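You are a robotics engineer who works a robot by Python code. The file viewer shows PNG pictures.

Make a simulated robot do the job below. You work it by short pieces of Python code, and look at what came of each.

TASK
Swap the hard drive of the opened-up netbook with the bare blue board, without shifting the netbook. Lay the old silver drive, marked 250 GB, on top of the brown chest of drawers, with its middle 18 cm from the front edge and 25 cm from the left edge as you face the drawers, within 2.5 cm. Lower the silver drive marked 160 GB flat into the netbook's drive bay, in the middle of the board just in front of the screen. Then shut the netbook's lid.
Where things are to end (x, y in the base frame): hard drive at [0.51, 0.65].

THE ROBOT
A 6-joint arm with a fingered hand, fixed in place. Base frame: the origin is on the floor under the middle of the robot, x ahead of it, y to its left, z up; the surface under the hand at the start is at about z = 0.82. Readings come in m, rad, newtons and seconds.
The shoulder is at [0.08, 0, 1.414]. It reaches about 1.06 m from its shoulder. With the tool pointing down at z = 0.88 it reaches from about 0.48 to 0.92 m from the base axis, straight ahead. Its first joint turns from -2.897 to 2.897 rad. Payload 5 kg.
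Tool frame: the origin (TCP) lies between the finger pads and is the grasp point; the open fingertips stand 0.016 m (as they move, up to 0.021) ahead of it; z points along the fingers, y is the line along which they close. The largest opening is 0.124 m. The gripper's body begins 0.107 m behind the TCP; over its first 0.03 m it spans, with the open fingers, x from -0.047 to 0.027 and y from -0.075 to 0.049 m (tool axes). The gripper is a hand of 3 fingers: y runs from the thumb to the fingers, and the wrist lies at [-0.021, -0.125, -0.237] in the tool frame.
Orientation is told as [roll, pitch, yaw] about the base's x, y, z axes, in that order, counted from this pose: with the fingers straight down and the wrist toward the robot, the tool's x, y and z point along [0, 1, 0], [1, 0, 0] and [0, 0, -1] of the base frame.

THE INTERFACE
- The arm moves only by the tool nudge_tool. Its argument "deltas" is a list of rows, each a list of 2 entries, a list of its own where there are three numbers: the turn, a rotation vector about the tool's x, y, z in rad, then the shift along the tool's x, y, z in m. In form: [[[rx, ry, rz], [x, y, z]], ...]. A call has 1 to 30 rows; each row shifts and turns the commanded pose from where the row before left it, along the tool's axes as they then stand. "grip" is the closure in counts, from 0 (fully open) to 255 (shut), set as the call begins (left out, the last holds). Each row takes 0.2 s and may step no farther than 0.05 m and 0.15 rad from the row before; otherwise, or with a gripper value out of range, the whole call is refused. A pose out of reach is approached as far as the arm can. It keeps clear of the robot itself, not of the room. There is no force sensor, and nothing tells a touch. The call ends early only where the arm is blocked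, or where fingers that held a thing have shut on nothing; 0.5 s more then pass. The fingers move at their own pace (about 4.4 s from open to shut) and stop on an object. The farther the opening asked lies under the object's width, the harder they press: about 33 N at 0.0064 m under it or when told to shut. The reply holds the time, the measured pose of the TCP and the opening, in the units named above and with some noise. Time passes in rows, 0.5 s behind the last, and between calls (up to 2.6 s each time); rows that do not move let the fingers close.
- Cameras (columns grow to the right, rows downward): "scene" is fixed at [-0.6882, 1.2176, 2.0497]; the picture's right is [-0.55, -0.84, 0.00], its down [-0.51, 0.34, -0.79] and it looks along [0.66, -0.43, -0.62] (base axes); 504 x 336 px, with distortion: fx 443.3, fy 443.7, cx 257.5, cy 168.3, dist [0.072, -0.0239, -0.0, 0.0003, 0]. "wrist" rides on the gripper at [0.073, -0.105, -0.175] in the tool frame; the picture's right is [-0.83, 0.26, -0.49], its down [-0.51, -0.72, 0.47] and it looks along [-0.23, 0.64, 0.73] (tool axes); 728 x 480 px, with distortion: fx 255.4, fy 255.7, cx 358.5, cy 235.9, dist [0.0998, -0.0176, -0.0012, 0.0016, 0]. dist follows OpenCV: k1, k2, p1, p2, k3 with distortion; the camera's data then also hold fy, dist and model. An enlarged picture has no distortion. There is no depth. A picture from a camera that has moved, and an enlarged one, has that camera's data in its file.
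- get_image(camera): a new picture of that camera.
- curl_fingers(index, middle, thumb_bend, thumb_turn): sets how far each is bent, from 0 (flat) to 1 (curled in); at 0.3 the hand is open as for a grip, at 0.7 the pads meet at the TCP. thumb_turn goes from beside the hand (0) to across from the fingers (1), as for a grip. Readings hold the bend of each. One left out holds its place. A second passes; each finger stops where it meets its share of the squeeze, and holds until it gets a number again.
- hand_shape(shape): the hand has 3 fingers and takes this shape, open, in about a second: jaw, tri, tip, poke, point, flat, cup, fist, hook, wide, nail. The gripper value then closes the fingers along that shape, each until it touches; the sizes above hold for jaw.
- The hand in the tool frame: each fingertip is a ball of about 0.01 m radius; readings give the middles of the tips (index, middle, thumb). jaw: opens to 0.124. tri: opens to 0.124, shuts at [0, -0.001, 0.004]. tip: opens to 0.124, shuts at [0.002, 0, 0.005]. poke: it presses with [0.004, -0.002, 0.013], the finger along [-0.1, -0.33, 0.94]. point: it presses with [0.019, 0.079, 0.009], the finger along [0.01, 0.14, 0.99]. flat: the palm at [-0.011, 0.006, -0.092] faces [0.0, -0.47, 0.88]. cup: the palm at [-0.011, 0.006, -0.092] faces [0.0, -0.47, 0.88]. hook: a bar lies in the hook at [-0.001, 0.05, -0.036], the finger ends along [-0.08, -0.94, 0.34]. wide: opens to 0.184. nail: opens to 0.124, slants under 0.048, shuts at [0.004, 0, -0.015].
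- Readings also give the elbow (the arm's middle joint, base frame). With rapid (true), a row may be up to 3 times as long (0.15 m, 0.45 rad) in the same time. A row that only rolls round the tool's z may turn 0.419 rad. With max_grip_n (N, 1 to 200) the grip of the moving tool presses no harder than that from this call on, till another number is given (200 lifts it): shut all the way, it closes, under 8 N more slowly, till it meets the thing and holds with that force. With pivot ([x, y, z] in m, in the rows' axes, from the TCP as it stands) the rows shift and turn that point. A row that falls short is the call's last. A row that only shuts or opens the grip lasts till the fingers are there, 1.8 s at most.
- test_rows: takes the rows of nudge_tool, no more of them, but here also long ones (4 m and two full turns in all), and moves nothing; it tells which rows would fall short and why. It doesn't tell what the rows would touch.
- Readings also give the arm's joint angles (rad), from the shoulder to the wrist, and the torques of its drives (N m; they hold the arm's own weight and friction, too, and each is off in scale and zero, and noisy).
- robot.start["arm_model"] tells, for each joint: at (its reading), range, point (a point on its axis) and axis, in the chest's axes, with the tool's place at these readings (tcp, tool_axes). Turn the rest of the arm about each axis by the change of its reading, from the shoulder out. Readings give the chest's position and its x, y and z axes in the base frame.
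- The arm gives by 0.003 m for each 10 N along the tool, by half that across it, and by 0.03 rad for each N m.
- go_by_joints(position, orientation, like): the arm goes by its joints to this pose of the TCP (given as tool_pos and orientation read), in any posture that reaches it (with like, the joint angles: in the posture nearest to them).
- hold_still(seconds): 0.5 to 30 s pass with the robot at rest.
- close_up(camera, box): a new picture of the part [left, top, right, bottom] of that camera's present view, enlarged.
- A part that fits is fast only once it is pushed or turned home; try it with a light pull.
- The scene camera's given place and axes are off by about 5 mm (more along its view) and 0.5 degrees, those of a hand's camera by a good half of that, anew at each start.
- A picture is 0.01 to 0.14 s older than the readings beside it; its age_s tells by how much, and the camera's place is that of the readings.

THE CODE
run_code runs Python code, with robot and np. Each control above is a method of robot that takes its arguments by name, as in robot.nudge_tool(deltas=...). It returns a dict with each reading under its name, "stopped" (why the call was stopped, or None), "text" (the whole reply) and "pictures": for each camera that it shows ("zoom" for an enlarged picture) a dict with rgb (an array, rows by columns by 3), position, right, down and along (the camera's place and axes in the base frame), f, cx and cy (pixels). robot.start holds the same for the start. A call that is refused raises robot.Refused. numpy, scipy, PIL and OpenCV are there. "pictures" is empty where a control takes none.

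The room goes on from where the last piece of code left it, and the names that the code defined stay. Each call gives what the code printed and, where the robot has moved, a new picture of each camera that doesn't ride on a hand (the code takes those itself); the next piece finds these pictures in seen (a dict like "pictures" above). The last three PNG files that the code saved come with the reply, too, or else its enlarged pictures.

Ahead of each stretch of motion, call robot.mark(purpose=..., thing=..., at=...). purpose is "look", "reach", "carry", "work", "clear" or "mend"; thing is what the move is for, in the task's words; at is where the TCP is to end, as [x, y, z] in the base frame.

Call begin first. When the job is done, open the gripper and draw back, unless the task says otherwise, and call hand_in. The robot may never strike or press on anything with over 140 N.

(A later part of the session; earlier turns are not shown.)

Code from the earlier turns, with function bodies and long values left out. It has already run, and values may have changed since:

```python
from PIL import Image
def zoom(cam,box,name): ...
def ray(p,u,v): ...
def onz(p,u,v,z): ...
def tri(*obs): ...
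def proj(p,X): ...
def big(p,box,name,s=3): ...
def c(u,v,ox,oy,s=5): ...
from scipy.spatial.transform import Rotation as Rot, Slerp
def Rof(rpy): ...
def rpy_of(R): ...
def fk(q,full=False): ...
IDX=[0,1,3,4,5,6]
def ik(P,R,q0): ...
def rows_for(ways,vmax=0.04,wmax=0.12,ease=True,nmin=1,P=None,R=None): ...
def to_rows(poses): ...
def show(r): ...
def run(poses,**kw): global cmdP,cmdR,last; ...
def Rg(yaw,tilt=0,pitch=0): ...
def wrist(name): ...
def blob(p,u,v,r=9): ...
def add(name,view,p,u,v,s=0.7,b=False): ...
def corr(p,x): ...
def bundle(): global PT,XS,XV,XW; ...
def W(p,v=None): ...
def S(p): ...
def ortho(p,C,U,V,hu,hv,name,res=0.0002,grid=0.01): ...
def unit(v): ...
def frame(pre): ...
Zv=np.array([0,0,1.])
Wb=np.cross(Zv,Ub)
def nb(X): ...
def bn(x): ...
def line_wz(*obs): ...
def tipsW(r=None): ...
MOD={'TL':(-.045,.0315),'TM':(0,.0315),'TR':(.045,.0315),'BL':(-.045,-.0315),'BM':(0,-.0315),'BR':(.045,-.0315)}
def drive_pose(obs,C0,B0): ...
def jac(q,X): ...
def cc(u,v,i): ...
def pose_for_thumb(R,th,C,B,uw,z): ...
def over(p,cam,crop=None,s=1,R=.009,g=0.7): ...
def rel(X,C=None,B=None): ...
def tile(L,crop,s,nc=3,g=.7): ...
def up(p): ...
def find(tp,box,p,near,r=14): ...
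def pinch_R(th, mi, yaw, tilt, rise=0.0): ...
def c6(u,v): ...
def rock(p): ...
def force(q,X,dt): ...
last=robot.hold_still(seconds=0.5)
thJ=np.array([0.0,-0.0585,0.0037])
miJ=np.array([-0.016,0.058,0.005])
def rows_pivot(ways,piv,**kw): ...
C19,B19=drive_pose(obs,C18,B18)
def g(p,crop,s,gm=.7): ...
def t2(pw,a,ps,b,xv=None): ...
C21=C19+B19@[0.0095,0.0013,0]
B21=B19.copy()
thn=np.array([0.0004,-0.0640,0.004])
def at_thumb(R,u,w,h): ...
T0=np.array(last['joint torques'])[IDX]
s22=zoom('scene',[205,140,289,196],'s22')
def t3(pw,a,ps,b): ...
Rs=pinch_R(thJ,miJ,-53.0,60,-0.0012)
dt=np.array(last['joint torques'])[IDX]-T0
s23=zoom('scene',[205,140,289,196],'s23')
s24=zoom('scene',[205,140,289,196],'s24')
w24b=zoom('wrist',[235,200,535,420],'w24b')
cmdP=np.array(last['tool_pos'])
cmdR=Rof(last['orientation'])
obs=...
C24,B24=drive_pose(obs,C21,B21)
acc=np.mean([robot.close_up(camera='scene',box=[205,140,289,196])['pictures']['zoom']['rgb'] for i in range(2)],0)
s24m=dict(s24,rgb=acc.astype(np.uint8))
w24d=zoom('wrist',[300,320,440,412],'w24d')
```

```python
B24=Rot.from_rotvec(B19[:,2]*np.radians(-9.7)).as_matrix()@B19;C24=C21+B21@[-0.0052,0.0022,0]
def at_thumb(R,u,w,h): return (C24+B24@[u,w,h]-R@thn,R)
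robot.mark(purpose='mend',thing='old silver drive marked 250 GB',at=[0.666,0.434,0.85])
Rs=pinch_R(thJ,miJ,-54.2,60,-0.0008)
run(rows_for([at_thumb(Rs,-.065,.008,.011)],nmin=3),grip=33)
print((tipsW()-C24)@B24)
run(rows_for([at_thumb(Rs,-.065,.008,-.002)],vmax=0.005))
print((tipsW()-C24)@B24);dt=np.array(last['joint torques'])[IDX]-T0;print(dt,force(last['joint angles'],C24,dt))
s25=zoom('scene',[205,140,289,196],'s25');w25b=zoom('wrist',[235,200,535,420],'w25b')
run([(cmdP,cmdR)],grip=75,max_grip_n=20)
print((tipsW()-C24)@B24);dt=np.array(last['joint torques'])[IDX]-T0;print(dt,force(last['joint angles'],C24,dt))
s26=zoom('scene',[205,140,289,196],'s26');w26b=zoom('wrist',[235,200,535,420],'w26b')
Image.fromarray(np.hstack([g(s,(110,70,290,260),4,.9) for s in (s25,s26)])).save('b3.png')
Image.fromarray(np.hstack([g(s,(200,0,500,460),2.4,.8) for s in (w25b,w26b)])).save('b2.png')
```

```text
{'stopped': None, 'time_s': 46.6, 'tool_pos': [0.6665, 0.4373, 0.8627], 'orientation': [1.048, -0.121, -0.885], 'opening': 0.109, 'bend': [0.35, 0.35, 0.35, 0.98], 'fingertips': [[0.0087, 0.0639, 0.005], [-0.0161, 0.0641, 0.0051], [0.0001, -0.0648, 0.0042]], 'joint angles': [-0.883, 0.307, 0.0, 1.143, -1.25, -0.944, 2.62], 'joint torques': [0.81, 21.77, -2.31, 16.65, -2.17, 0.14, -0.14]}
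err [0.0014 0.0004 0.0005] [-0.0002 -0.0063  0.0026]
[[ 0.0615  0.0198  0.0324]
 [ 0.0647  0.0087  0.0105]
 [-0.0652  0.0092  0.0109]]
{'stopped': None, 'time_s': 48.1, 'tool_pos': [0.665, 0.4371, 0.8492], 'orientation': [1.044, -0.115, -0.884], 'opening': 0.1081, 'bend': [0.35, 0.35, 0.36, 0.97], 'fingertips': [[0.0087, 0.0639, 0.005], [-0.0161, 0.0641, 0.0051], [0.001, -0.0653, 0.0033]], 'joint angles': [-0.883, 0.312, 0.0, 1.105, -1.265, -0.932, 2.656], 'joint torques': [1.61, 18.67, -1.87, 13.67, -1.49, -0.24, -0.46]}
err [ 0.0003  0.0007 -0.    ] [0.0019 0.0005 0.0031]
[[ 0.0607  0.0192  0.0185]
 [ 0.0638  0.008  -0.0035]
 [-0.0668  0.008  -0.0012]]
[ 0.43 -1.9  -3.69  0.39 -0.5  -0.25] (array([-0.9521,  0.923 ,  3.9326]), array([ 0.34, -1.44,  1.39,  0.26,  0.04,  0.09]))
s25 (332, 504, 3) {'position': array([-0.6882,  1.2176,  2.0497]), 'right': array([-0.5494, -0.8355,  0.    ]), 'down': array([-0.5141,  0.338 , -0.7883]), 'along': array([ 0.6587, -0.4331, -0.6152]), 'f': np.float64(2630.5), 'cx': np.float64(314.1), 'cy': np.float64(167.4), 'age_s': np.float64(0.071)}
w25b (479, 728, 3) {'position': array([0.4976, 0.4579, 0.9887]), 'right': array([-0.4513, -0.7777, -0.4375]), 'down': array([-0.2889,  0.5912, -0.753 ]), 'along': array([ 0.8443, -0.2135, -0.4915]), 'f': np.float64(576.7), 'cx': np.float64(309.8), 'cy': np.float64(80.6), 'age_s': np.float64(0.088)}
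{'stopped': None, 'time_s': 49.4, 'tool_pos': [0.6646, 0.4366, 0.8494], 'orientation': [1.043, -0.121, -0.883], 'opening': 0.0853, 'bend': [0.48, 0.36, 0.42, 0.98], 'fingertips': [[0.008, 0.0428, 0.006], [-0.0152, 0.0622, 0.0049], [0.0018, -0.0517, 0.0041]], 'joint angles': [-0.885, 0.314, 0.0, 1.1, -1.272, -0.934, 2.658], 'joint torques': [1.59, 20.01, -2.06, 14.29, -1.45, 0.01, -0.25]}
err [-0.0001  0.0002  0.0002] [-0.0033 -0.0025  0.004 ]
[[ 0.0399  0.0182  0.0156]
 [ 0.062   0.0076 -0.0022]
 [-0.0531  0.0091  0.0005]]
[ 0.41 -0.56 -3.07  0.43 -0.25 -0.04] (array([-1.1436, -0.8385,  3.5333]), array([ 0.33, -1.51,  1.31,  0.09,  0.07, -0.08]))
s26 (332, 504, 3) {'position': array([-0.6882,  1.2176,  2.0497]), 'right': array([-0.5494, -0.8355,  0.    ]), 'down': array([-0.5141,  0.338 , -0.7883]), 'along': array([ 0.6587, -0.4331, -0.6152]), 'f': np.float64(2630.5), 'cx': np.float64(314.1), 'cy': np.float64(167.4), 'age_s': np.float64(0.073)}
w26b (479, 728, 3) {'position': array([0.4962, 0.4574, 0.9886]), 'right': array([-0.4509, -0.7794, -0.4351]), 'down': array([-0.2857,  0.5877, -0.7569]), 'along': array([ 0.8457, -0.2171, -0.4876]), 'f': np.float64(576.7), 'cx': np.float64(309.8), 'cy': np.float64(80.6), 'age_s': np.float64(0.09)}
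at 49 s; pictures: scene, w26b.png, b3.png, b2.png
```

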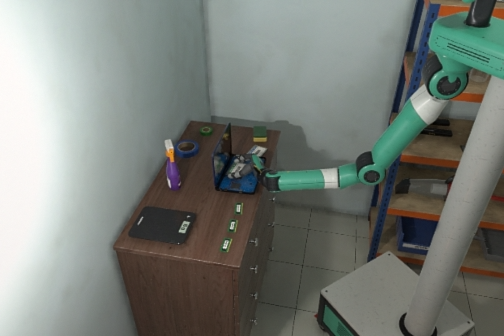

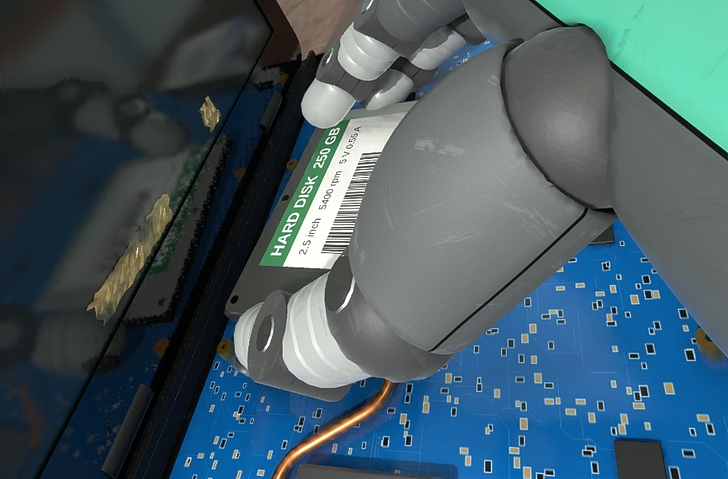

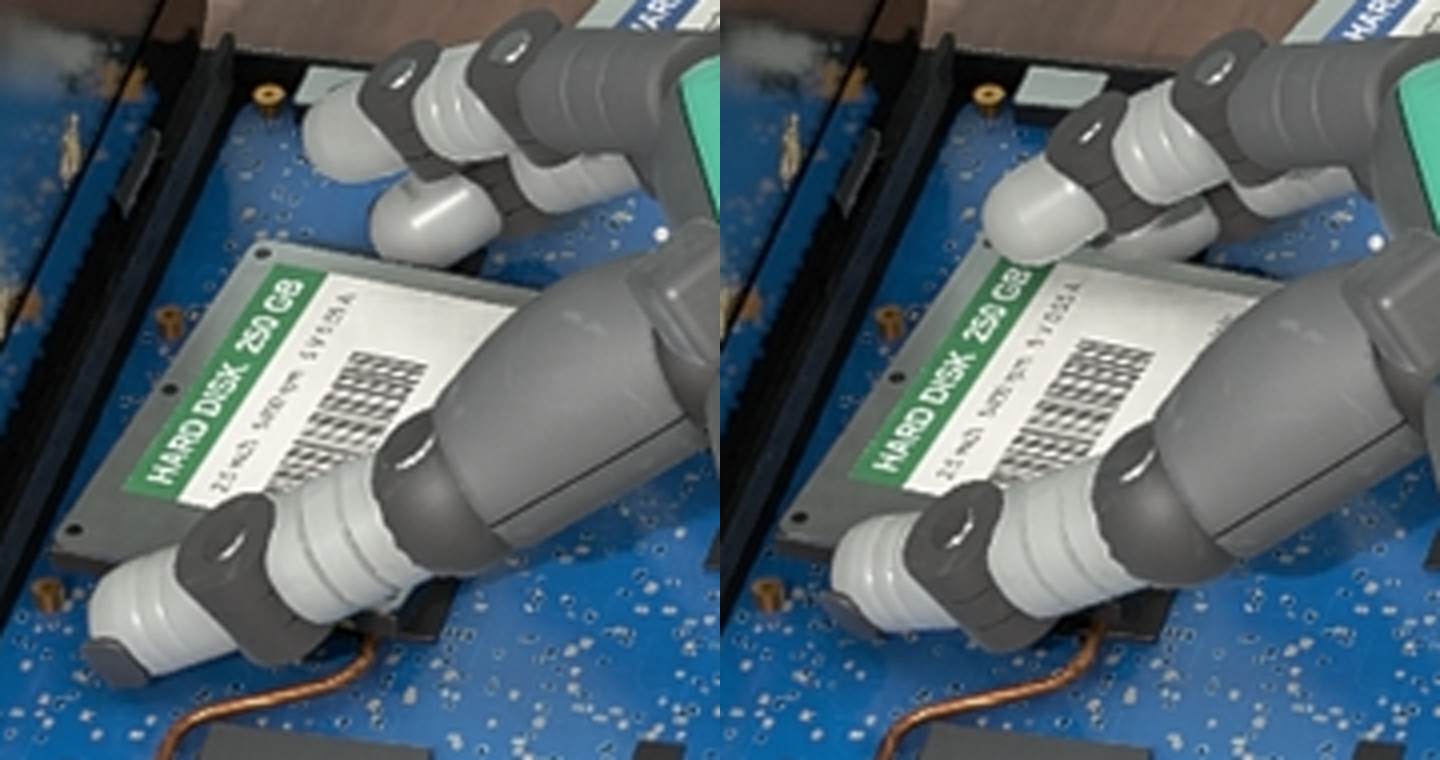

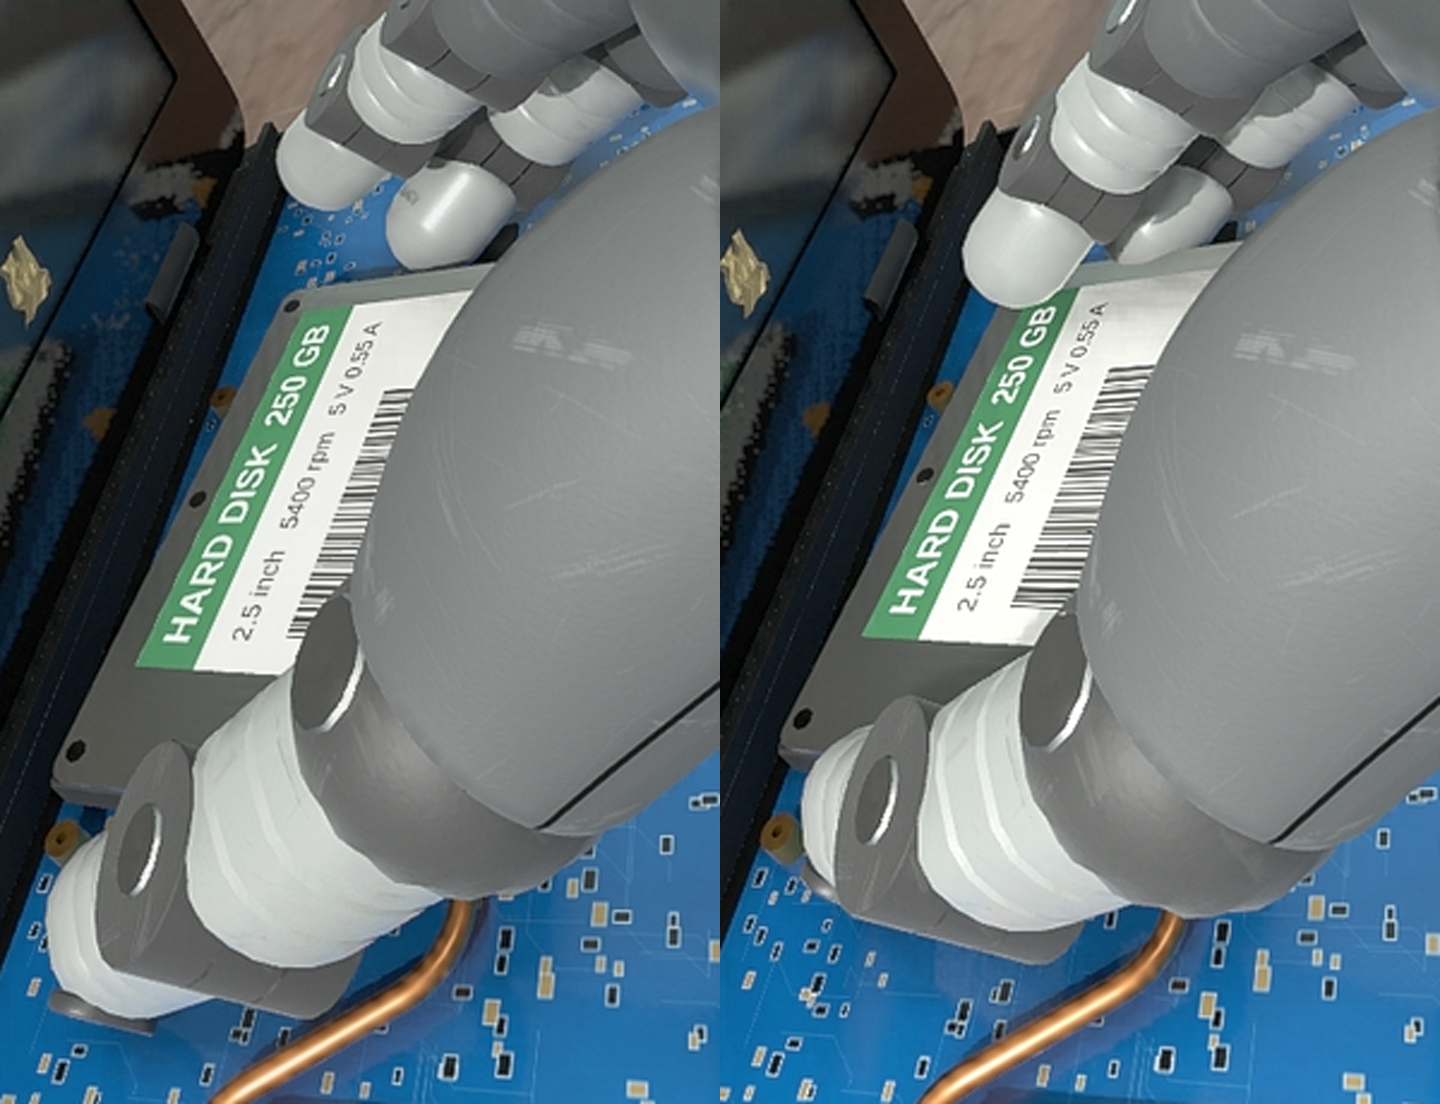

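```python
run([(cmdP+Zv*0.0005,cmdR)]*8,grip=255,max_grip_n=18)
print((tipsW()-C24)@B24);dt=np.array(last['joint torques'])[IDX]-T0;print(dt,force(last['joint angles'],C24,dt))
s27=zoom('scene',[205,140,289,196],'s27');w27b=zoom('wrist',[235,200,535,420],'w27b')
Image.fromarray(np.hstack([g(s,(110,70,290,260),4,.9) for s in (s26,s27)])).save('b3.png')
Image.fromarray(np.hstack([g(s,(200,0,500,460),2.4,.8) for s in (w26b,w27b)])).save('b2.png')
```

```text
{'stopped': None, 'time_s': 51.1, 'tool_pos': [0.6647, 0.4366, 0.8498], 'orientation': [1.043, -0.123, -0.883], 'opening': 0.0811, 'bend': [0.52, 0.37, 0.44, 0.98], 'fingertips': [[0.0083, 0.0371, 0.0058], [-0.0158, 0.0603, 0.0049], [0.0018, -0.0517, 0.0041]], 'joint angles': [-0.885, 0.314, 0.0, 1.101, -1.272, -0.934, 2.656], 'joint torques': [1.52, 19.78, -2.0, 14.97, -1.5, -0.27, -0.2]}
err [-0.      0.0002  0.0001] [-0.0049 -0.0038  0.004 ]
[[ 0.0343  0.0179  0.0158]
 [ 0.0603  0.0073 -0.0024]
 [-0.0531  0.0092  0.0008]]
[ 0.34 -0.79 -2.39  0.38 -0.53  0.01] (array([-0.6828,  1.4674,  2.0788]), array([ 0.29, -1.54,  0.99, -0.01,  0.09, -0.11]))
s27 (332, 504, 3) {'position': array([-0.6882,  1.2176,  2.0497]), 'right': array([-0.5494, -0.8355,  0.    ]), 'down': array([-0.5141,  0.338 , -0.7883]), 'along': array([ 0.6587, -0.4331, -0.6152]), 'f': np.float64(2630.5), 'cx': np.float64(314.1), 'cy': np.float64(167.4), 'age_s': np.float64(0.093)}
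w27b (479, 728, 3) {'position': array([0.4963, 0.4574, 0.989 ]), 'right': array([-0.4507, -0.7797, -0.4348]), 'down': array([-0.2857,  0.5873, -0.7572]), 'along': array([ 0.8457, -0.2171, -0.4875]), 'f': np.float64(576.7), 'cx': np.float64(309.8), 'cy': np.float64(80.6), 'age_s': np.float64(0.077)}
at 51 s; pictures: scene, w27b.png, b3.png, b2.png
```

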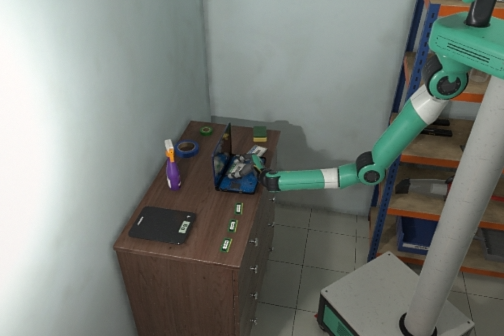

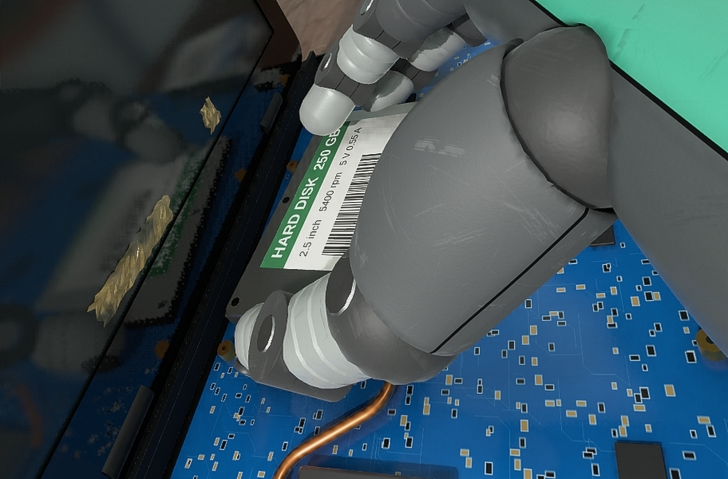

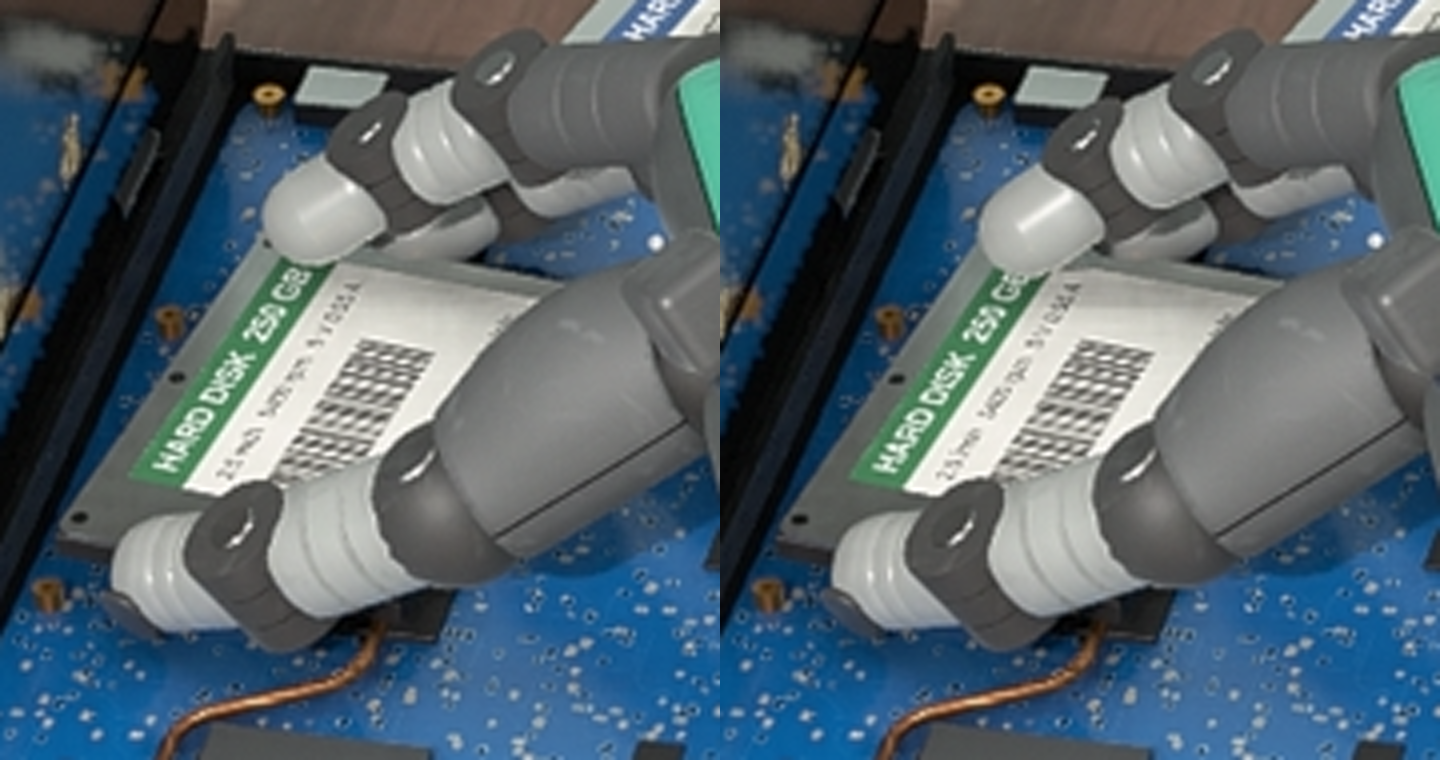

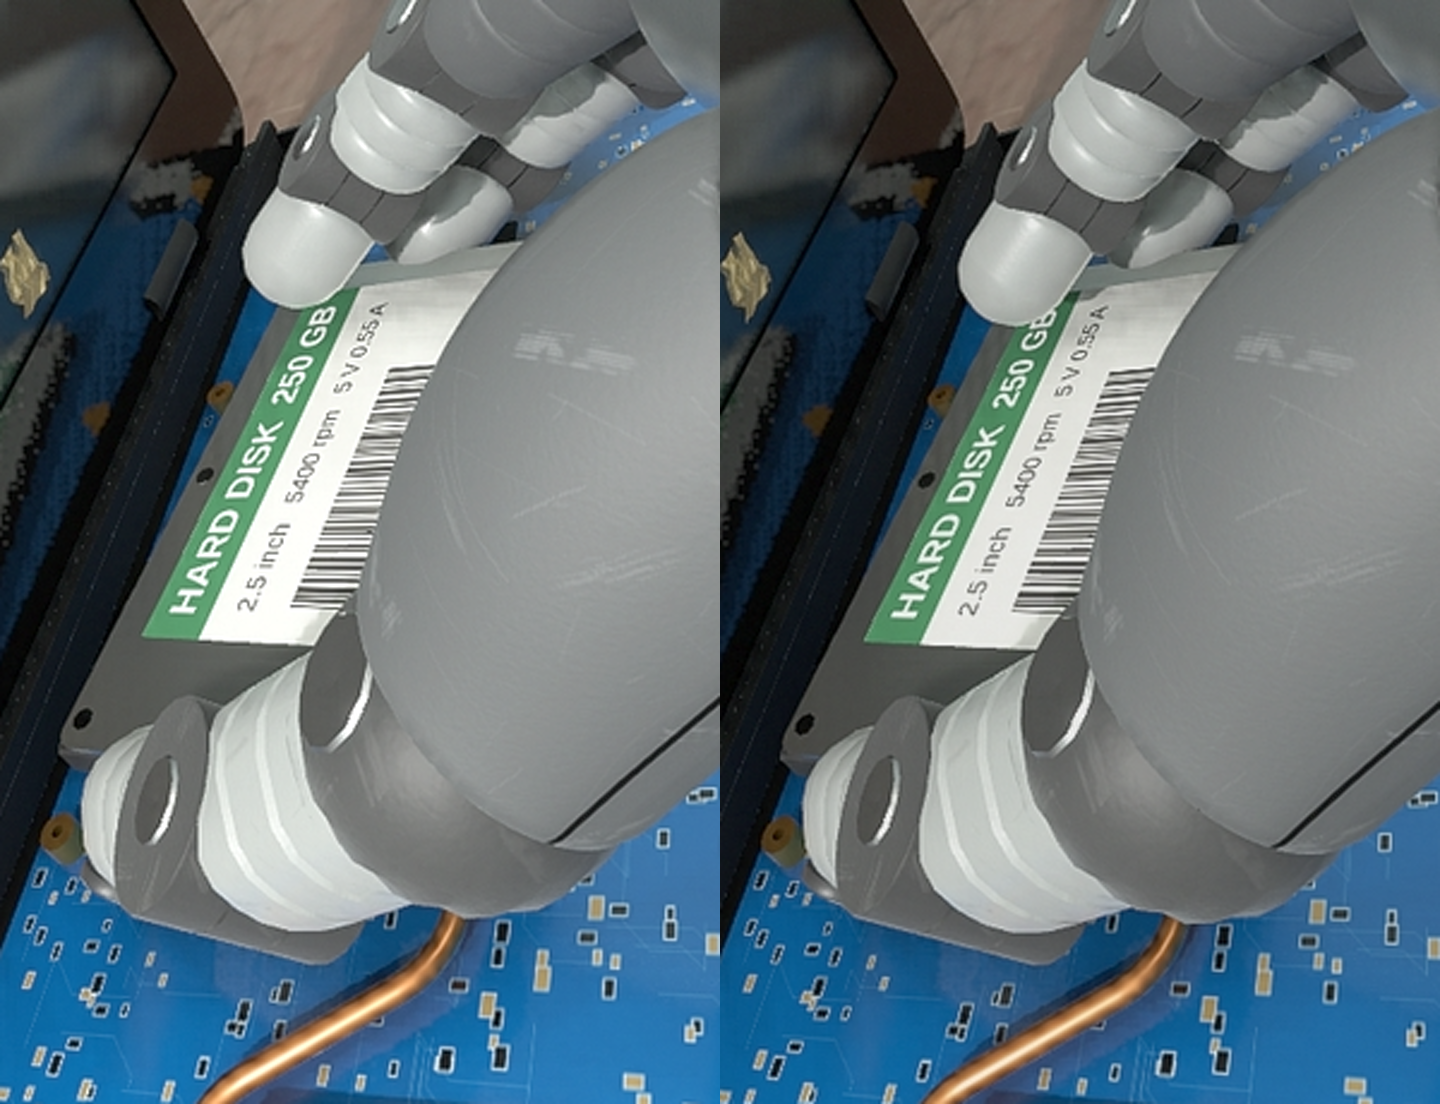

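```python
robot.mark(purpose='carry',thing='old silver drive marked 250 GB',at=[0.51,0.65,0.837])
run(rows_for([(cmdP+Zv*0.0045,cmdR)],vmax=0.0025,ease=False))
print((tipsW()-C24)@B24);dt=np.array(last['joint torques'])[IDX]-T0;print(dt,force(last['joint angles'],C24,dt))
s28=zoom('scene',[205,140,289,196],'s28');w28b=zoom('wrist',[235,200,535,420],'w28b')
Image.fromarray(np.hstack([g(s,(110,70,290,260),4,.9) for s in (s27,s28)])).save('b3.png')
Image.fromarray(np.hstack([g(s,(200,0,500,460),2.4,.8) for s in (w27b,w28b)])).save('b2.png')
```

```text
{'stopped': None, 'time_s': 51.8, 'tool_pos': [0.6643, 0.4372, 0.8526], 'orientation': [1.041, -0.119, -0.883], 'opening': 0.081, 'bend': [0.52, 0.37, 0.44, 0.99], 'fingertips': [[0.0083, 0.0371, 0.0058], [-0.0154, 0.0614, 0.0045], [0.0021, -0.0509, 0.0031]], 'joint angles': [-0.885, 0.312, 0.0, 1.114, -1.262, -0.937, 2.644], 'joint torques': [0.92, 22.39, -2.31, 17.55, -2.12, 0.04, -0.19]}
err [-0.0004  0.0008 -0.0016] [-0.0031  0.0003  0.0037]
[[ 0.0336  0.0179  0.0184]
 [ 0.0606  0.007   0.0008]
 [-0.053   0.0083  0.0046]]
[-0.26  1.82  0.19 -0.24 -0.22  0.02] (array([ 0.2738,  1.4697, -1.7304]), array([ 0.2 , -1.42,  0.47,  0.01,  0.07,  0.02]))
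s28 (332, 504, 3) {'position': array([-0.6882,  1.2176,  2.0497]), 'right': array([-0.5494, -0.8355,  0.    ]), 'down': array([-0.5141,  0.338 , -0.7883]), 'along': array([ 0.6587, -0.4331, -0.6152]), 'f': np.float64(2630.5), 'cx': np.float64(314.1), 'cy': np.float64(167.4), 'age_s': np.float64(0.095)}
w28b (479, 728, 3) {'position': array([0.4986, 0.4593, 0.9926]), 'right': array([-0.4533, -0.7786, -0.434 ]), 'down': array([-0.2869,  0.5883, -0.756 ]), 'along': array([ 0.844 , -0.2181, -0.49  ]), 'f': np.float64(576.7), 'cx': np.float64(309.8), 'cy': np.float64(80.6), 'age_s': np.float64(0.078)}
at 52 s; pictures: scene, w28b.png, b3.png, b2.png
```

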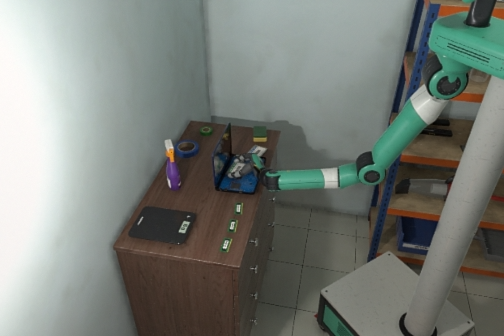

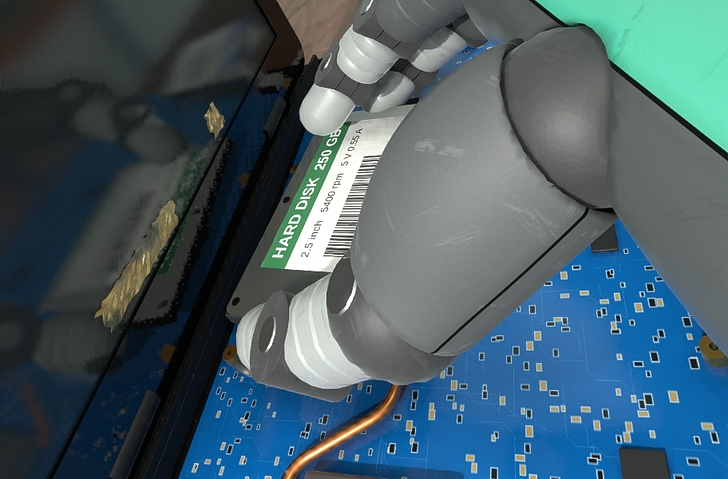

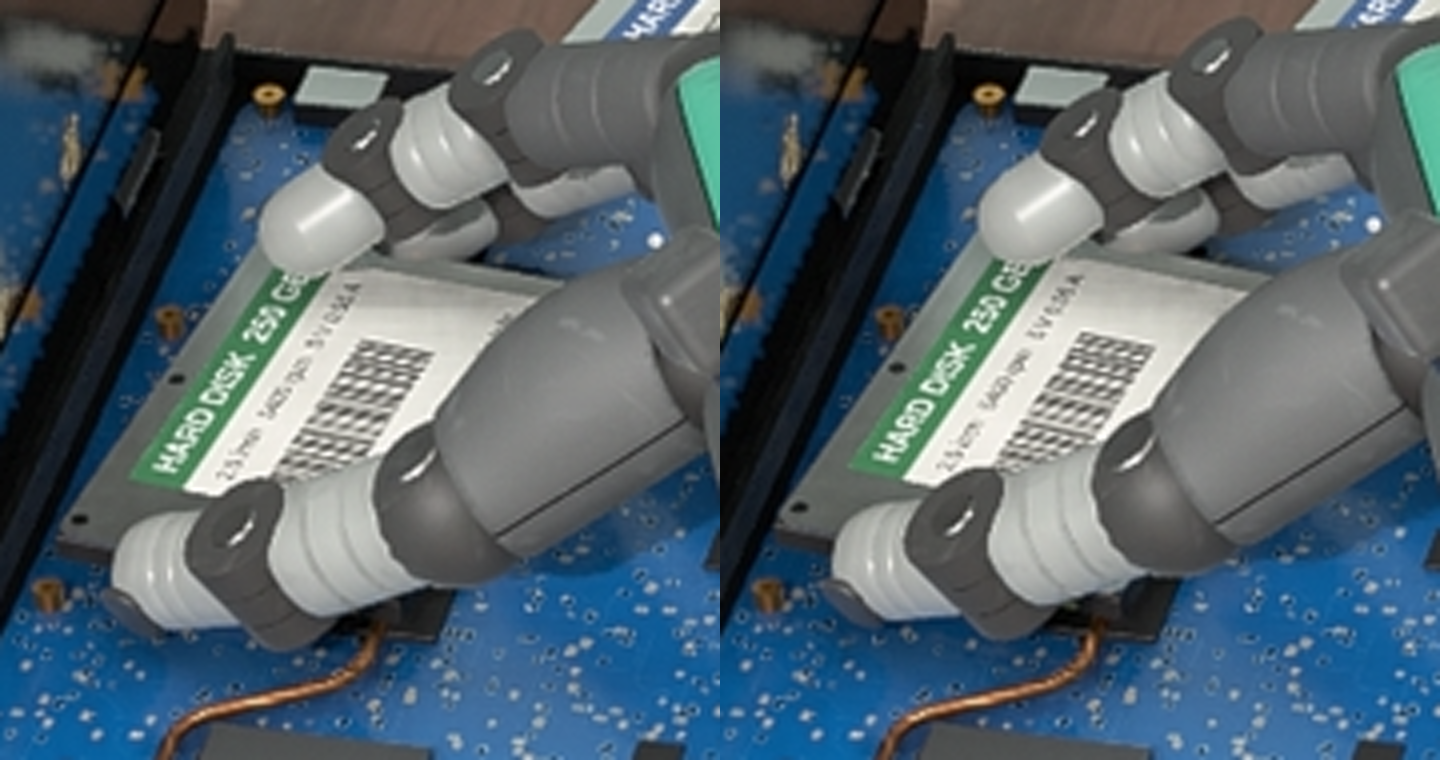

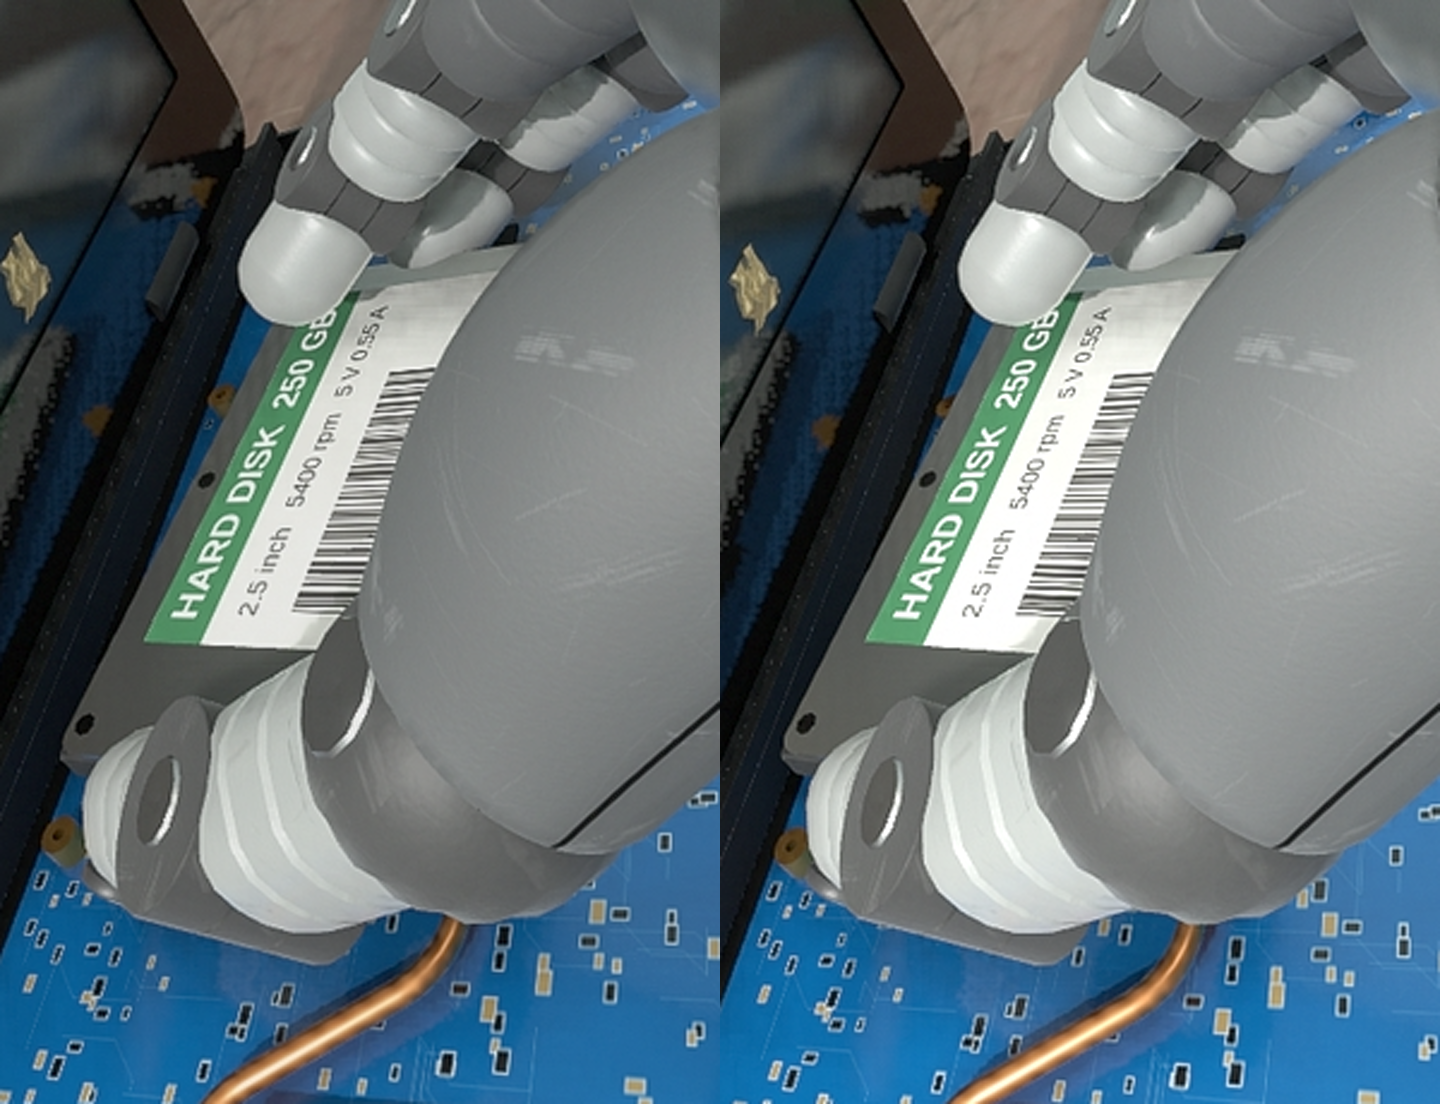

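```python
run(rows_for([(cmdP+Zv*0.010-Wb*.002,cmdR)],vmax=0.005,ease=False))
print((tipsW()-C24)@B24)
s29=zoom('scene',[205,140,289,196],'s29');w29b=zoom('wrist',[235,200,535,420],'w29b')
Image.fromarray(np.hstack([g(s,(110,70,290,260),4,.9) for s in (s28,s29)])).save('b3.png')
Image.fromarray(np.hstack([g(s,(200,0,500,460),2.4,.8) for s in (w28b,w29b)])).save('b2.png')
```

```text
{'stopped': None, 'time_s': 52.7, 'tool_pos': [0.6641, 0.4348, 0.8607], 'orientation': [1.041, -0.119, -0.883], 'opening': 0.0697, 'bend': [0.56, 0.4, 0.48, 0.99], 'fingertips': [[0.008, 0.0335, 0.0039], [-0.0166, 0.0561, 0.0051], [0.0024, -0.0443, 0.0038]], 'joint angles': [-0.883, 0.3, 0.0, 1.157, -1.237, -0.948, 2.604], 'joint torques': [1.47, 21.59, -2.2, 17.26, -2.34, 0.35, -0.08]}
err [ 0.0008 -0.0002 -0.0035] [-0.0031  0.0003  0.0037]
[[ 0.032   0.0139  0.0266]
 [ 0.0574  0.0048  0.0069]
 [-0.0446  0.0075  0.0132]]
s29 (332, 504, 3) {'position': array([-0.6882,  1.2176,  2.0497]), 'right': array([-0.5494, -0.8355,  0.    ]), 'down': array([-0.5141,  0.338 , -0.7883]), 'along': array([ 0.6587, -0.4331, -0.6152]), 'f': np.float64(2630.5), 'cx': np.float64(314.1), 'cy': np.float64(167.4), 'age_s': np.float64(0.08)}
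w29b (479, 728, 3) {'position': array([0.4965, 0.4577, 1.0015]), 'right': array([-0.4514, -0.7804, -0.4327]), 'down': array([-0.2879,  0.5864, -0.7571]), 'along': array([ 0.8446, -0.2172, -0.4895]), 'f': np.float64(576.7), 'cx': np.float64(309.8), 'cy': np.float64(80.6), 'age_s': np.float64(0.097)}
at 53 s; pictures: scene, w29b.png, b3.png, b2.png
```

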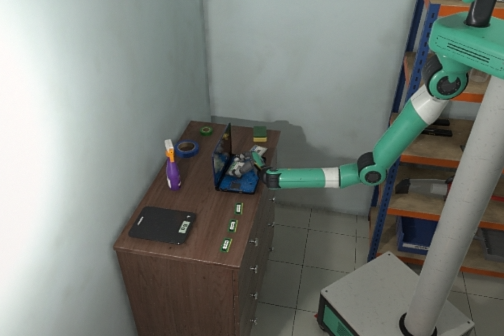

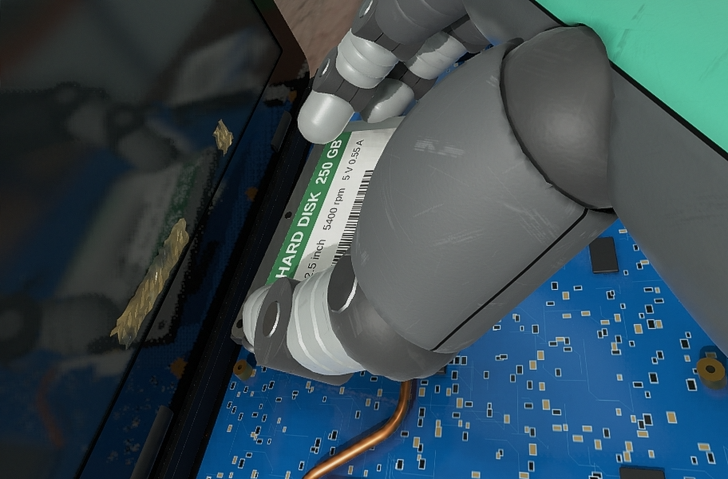

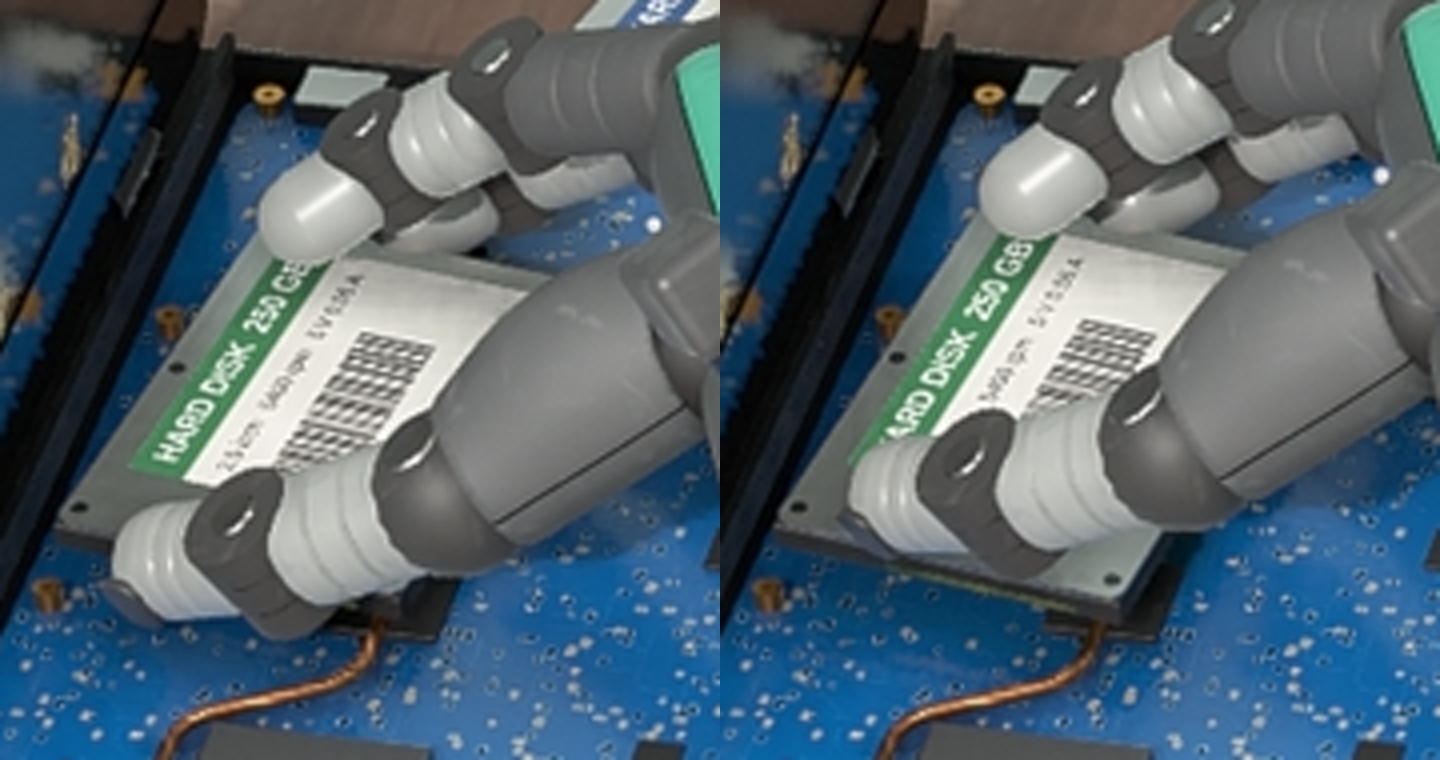

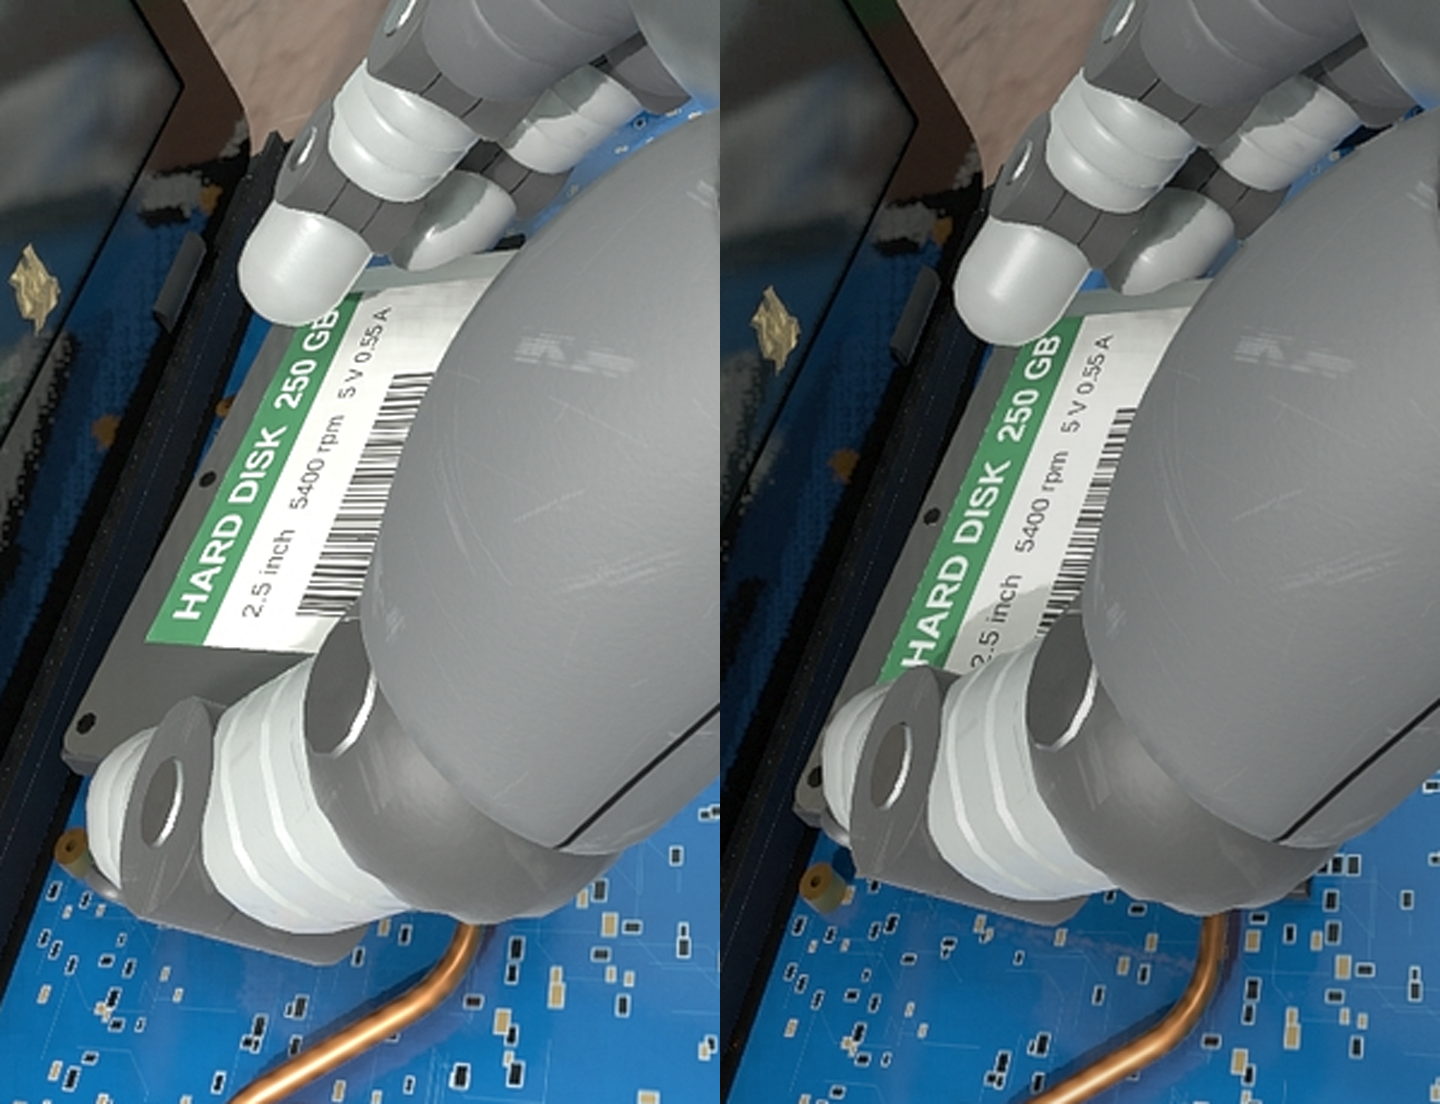

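```python
s30=zoom('scene',[205,140,289,196],'s30');w30b=zoom('wrist',[235,200,535,420],'w30b')
last=robot.hold_still(seconds=0.5);show(last);print((tipsW()-C24)@B24)
s31=zoom('scene',[205,140,289,196],'s31');w31b=zoom('wrist',[235,200,535,420],'w31b')
Image.fromarray(np.hstack([g(s,(110,70,280,260),3,.9) for s in (s29,s30,s31)])).save('b3.png')
Image.fromarray(np.hstack([g(s,(200,0,450,460),2,.8) for s in (w29b,w30b,w31b)])).save('b2.png')
```

```text
s30 (332, 504, 3) {'position': array([-0.6882,  1.2176,  2.0497]), 'right': array([-0.5494, -0.8355,  0.    ]), 'down': array([-0.5141,  0.338 , -0.7883]), 'along': array([ 0.6587, -0.4331, -0.6152]), 'f': np.float64(2630.5), 'cx': np.float64(314.1), 'cy': np.float64(167.4), 'age_s': np.float64(0.08)}
w30b (479, 728, 3) {'position': array([0.4965, 0.4577, 1.0015]), 'right': array([-0.4514, -0.7804, -0.4327]), 'down': array([-0.2879,  0.5864, -0.7571]), 'along': array([ 0.8446, -0.2172, -0.4895]), 'f': np.float64(576.7), 'cx': np.float64(309.8), 'cy': np.float64(80.6), 'age_s': np.float64(0.097)}
{'stopped': None, 'time_s': 53.2, 'tool_pos': [0.664, 0.4365, 0.8625], 'orientation': [1.041, -0.119, -0.883], 'opening': 0.0696, 'bend': [0.56, 0.4, 0.48, 0.99], 'fingertips': [[0.008, 0.0335, 0.0039], [-0.0161, 0.0568, 0.0046], [0.0024, -0.0443, 0.0038]], 'joint angles': [-0.883, 0.3, 0.0, 1.159, -1.237, -0.948, 2.604], 'joint torques': [1.04, 21.14, -1.84, 17.35, -2.32, 0.28, 0.0]}
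[[ 0.0306  0.0147  0.0285]
 [ 0.0566  0.0055  0.0095]
 [-0.046   0.0083  0.0151]]
s31 (332, 504, 3) {'position': array([-0.6882,  1.2176,  2.0497]), 'right': array([-0.5494, -0.8355,  0.    ]), 'down': array([-0.5141,  0.338 , -0.7883]), 'along': array([ 0.6587, -0.4331, -0.6152]), 'f': np.float64(2630.5), 'cx': np.float64(314.1), 'cy': np.float64(167.4), 'age_s': np.float64(0.091)}
w31b (479, 728, 3) {'position': array([0.4964, 0.4576, 1.0019]), 'right': array([-0.451 , -0.7803, -0.4333]), 'down': array([-0.2873,  0.5865, -0.7572]), 'along': array([ 0.8451, -0.2171, -0.4887]), 'f': np.float64(576.7), 'cx': np.float64(309.8), 'cy': np.float64(80.6), 'age_s': np.float64(0.074)}
at 53 s; pictures: scene, w31b.png, b3.png, b2.png
```

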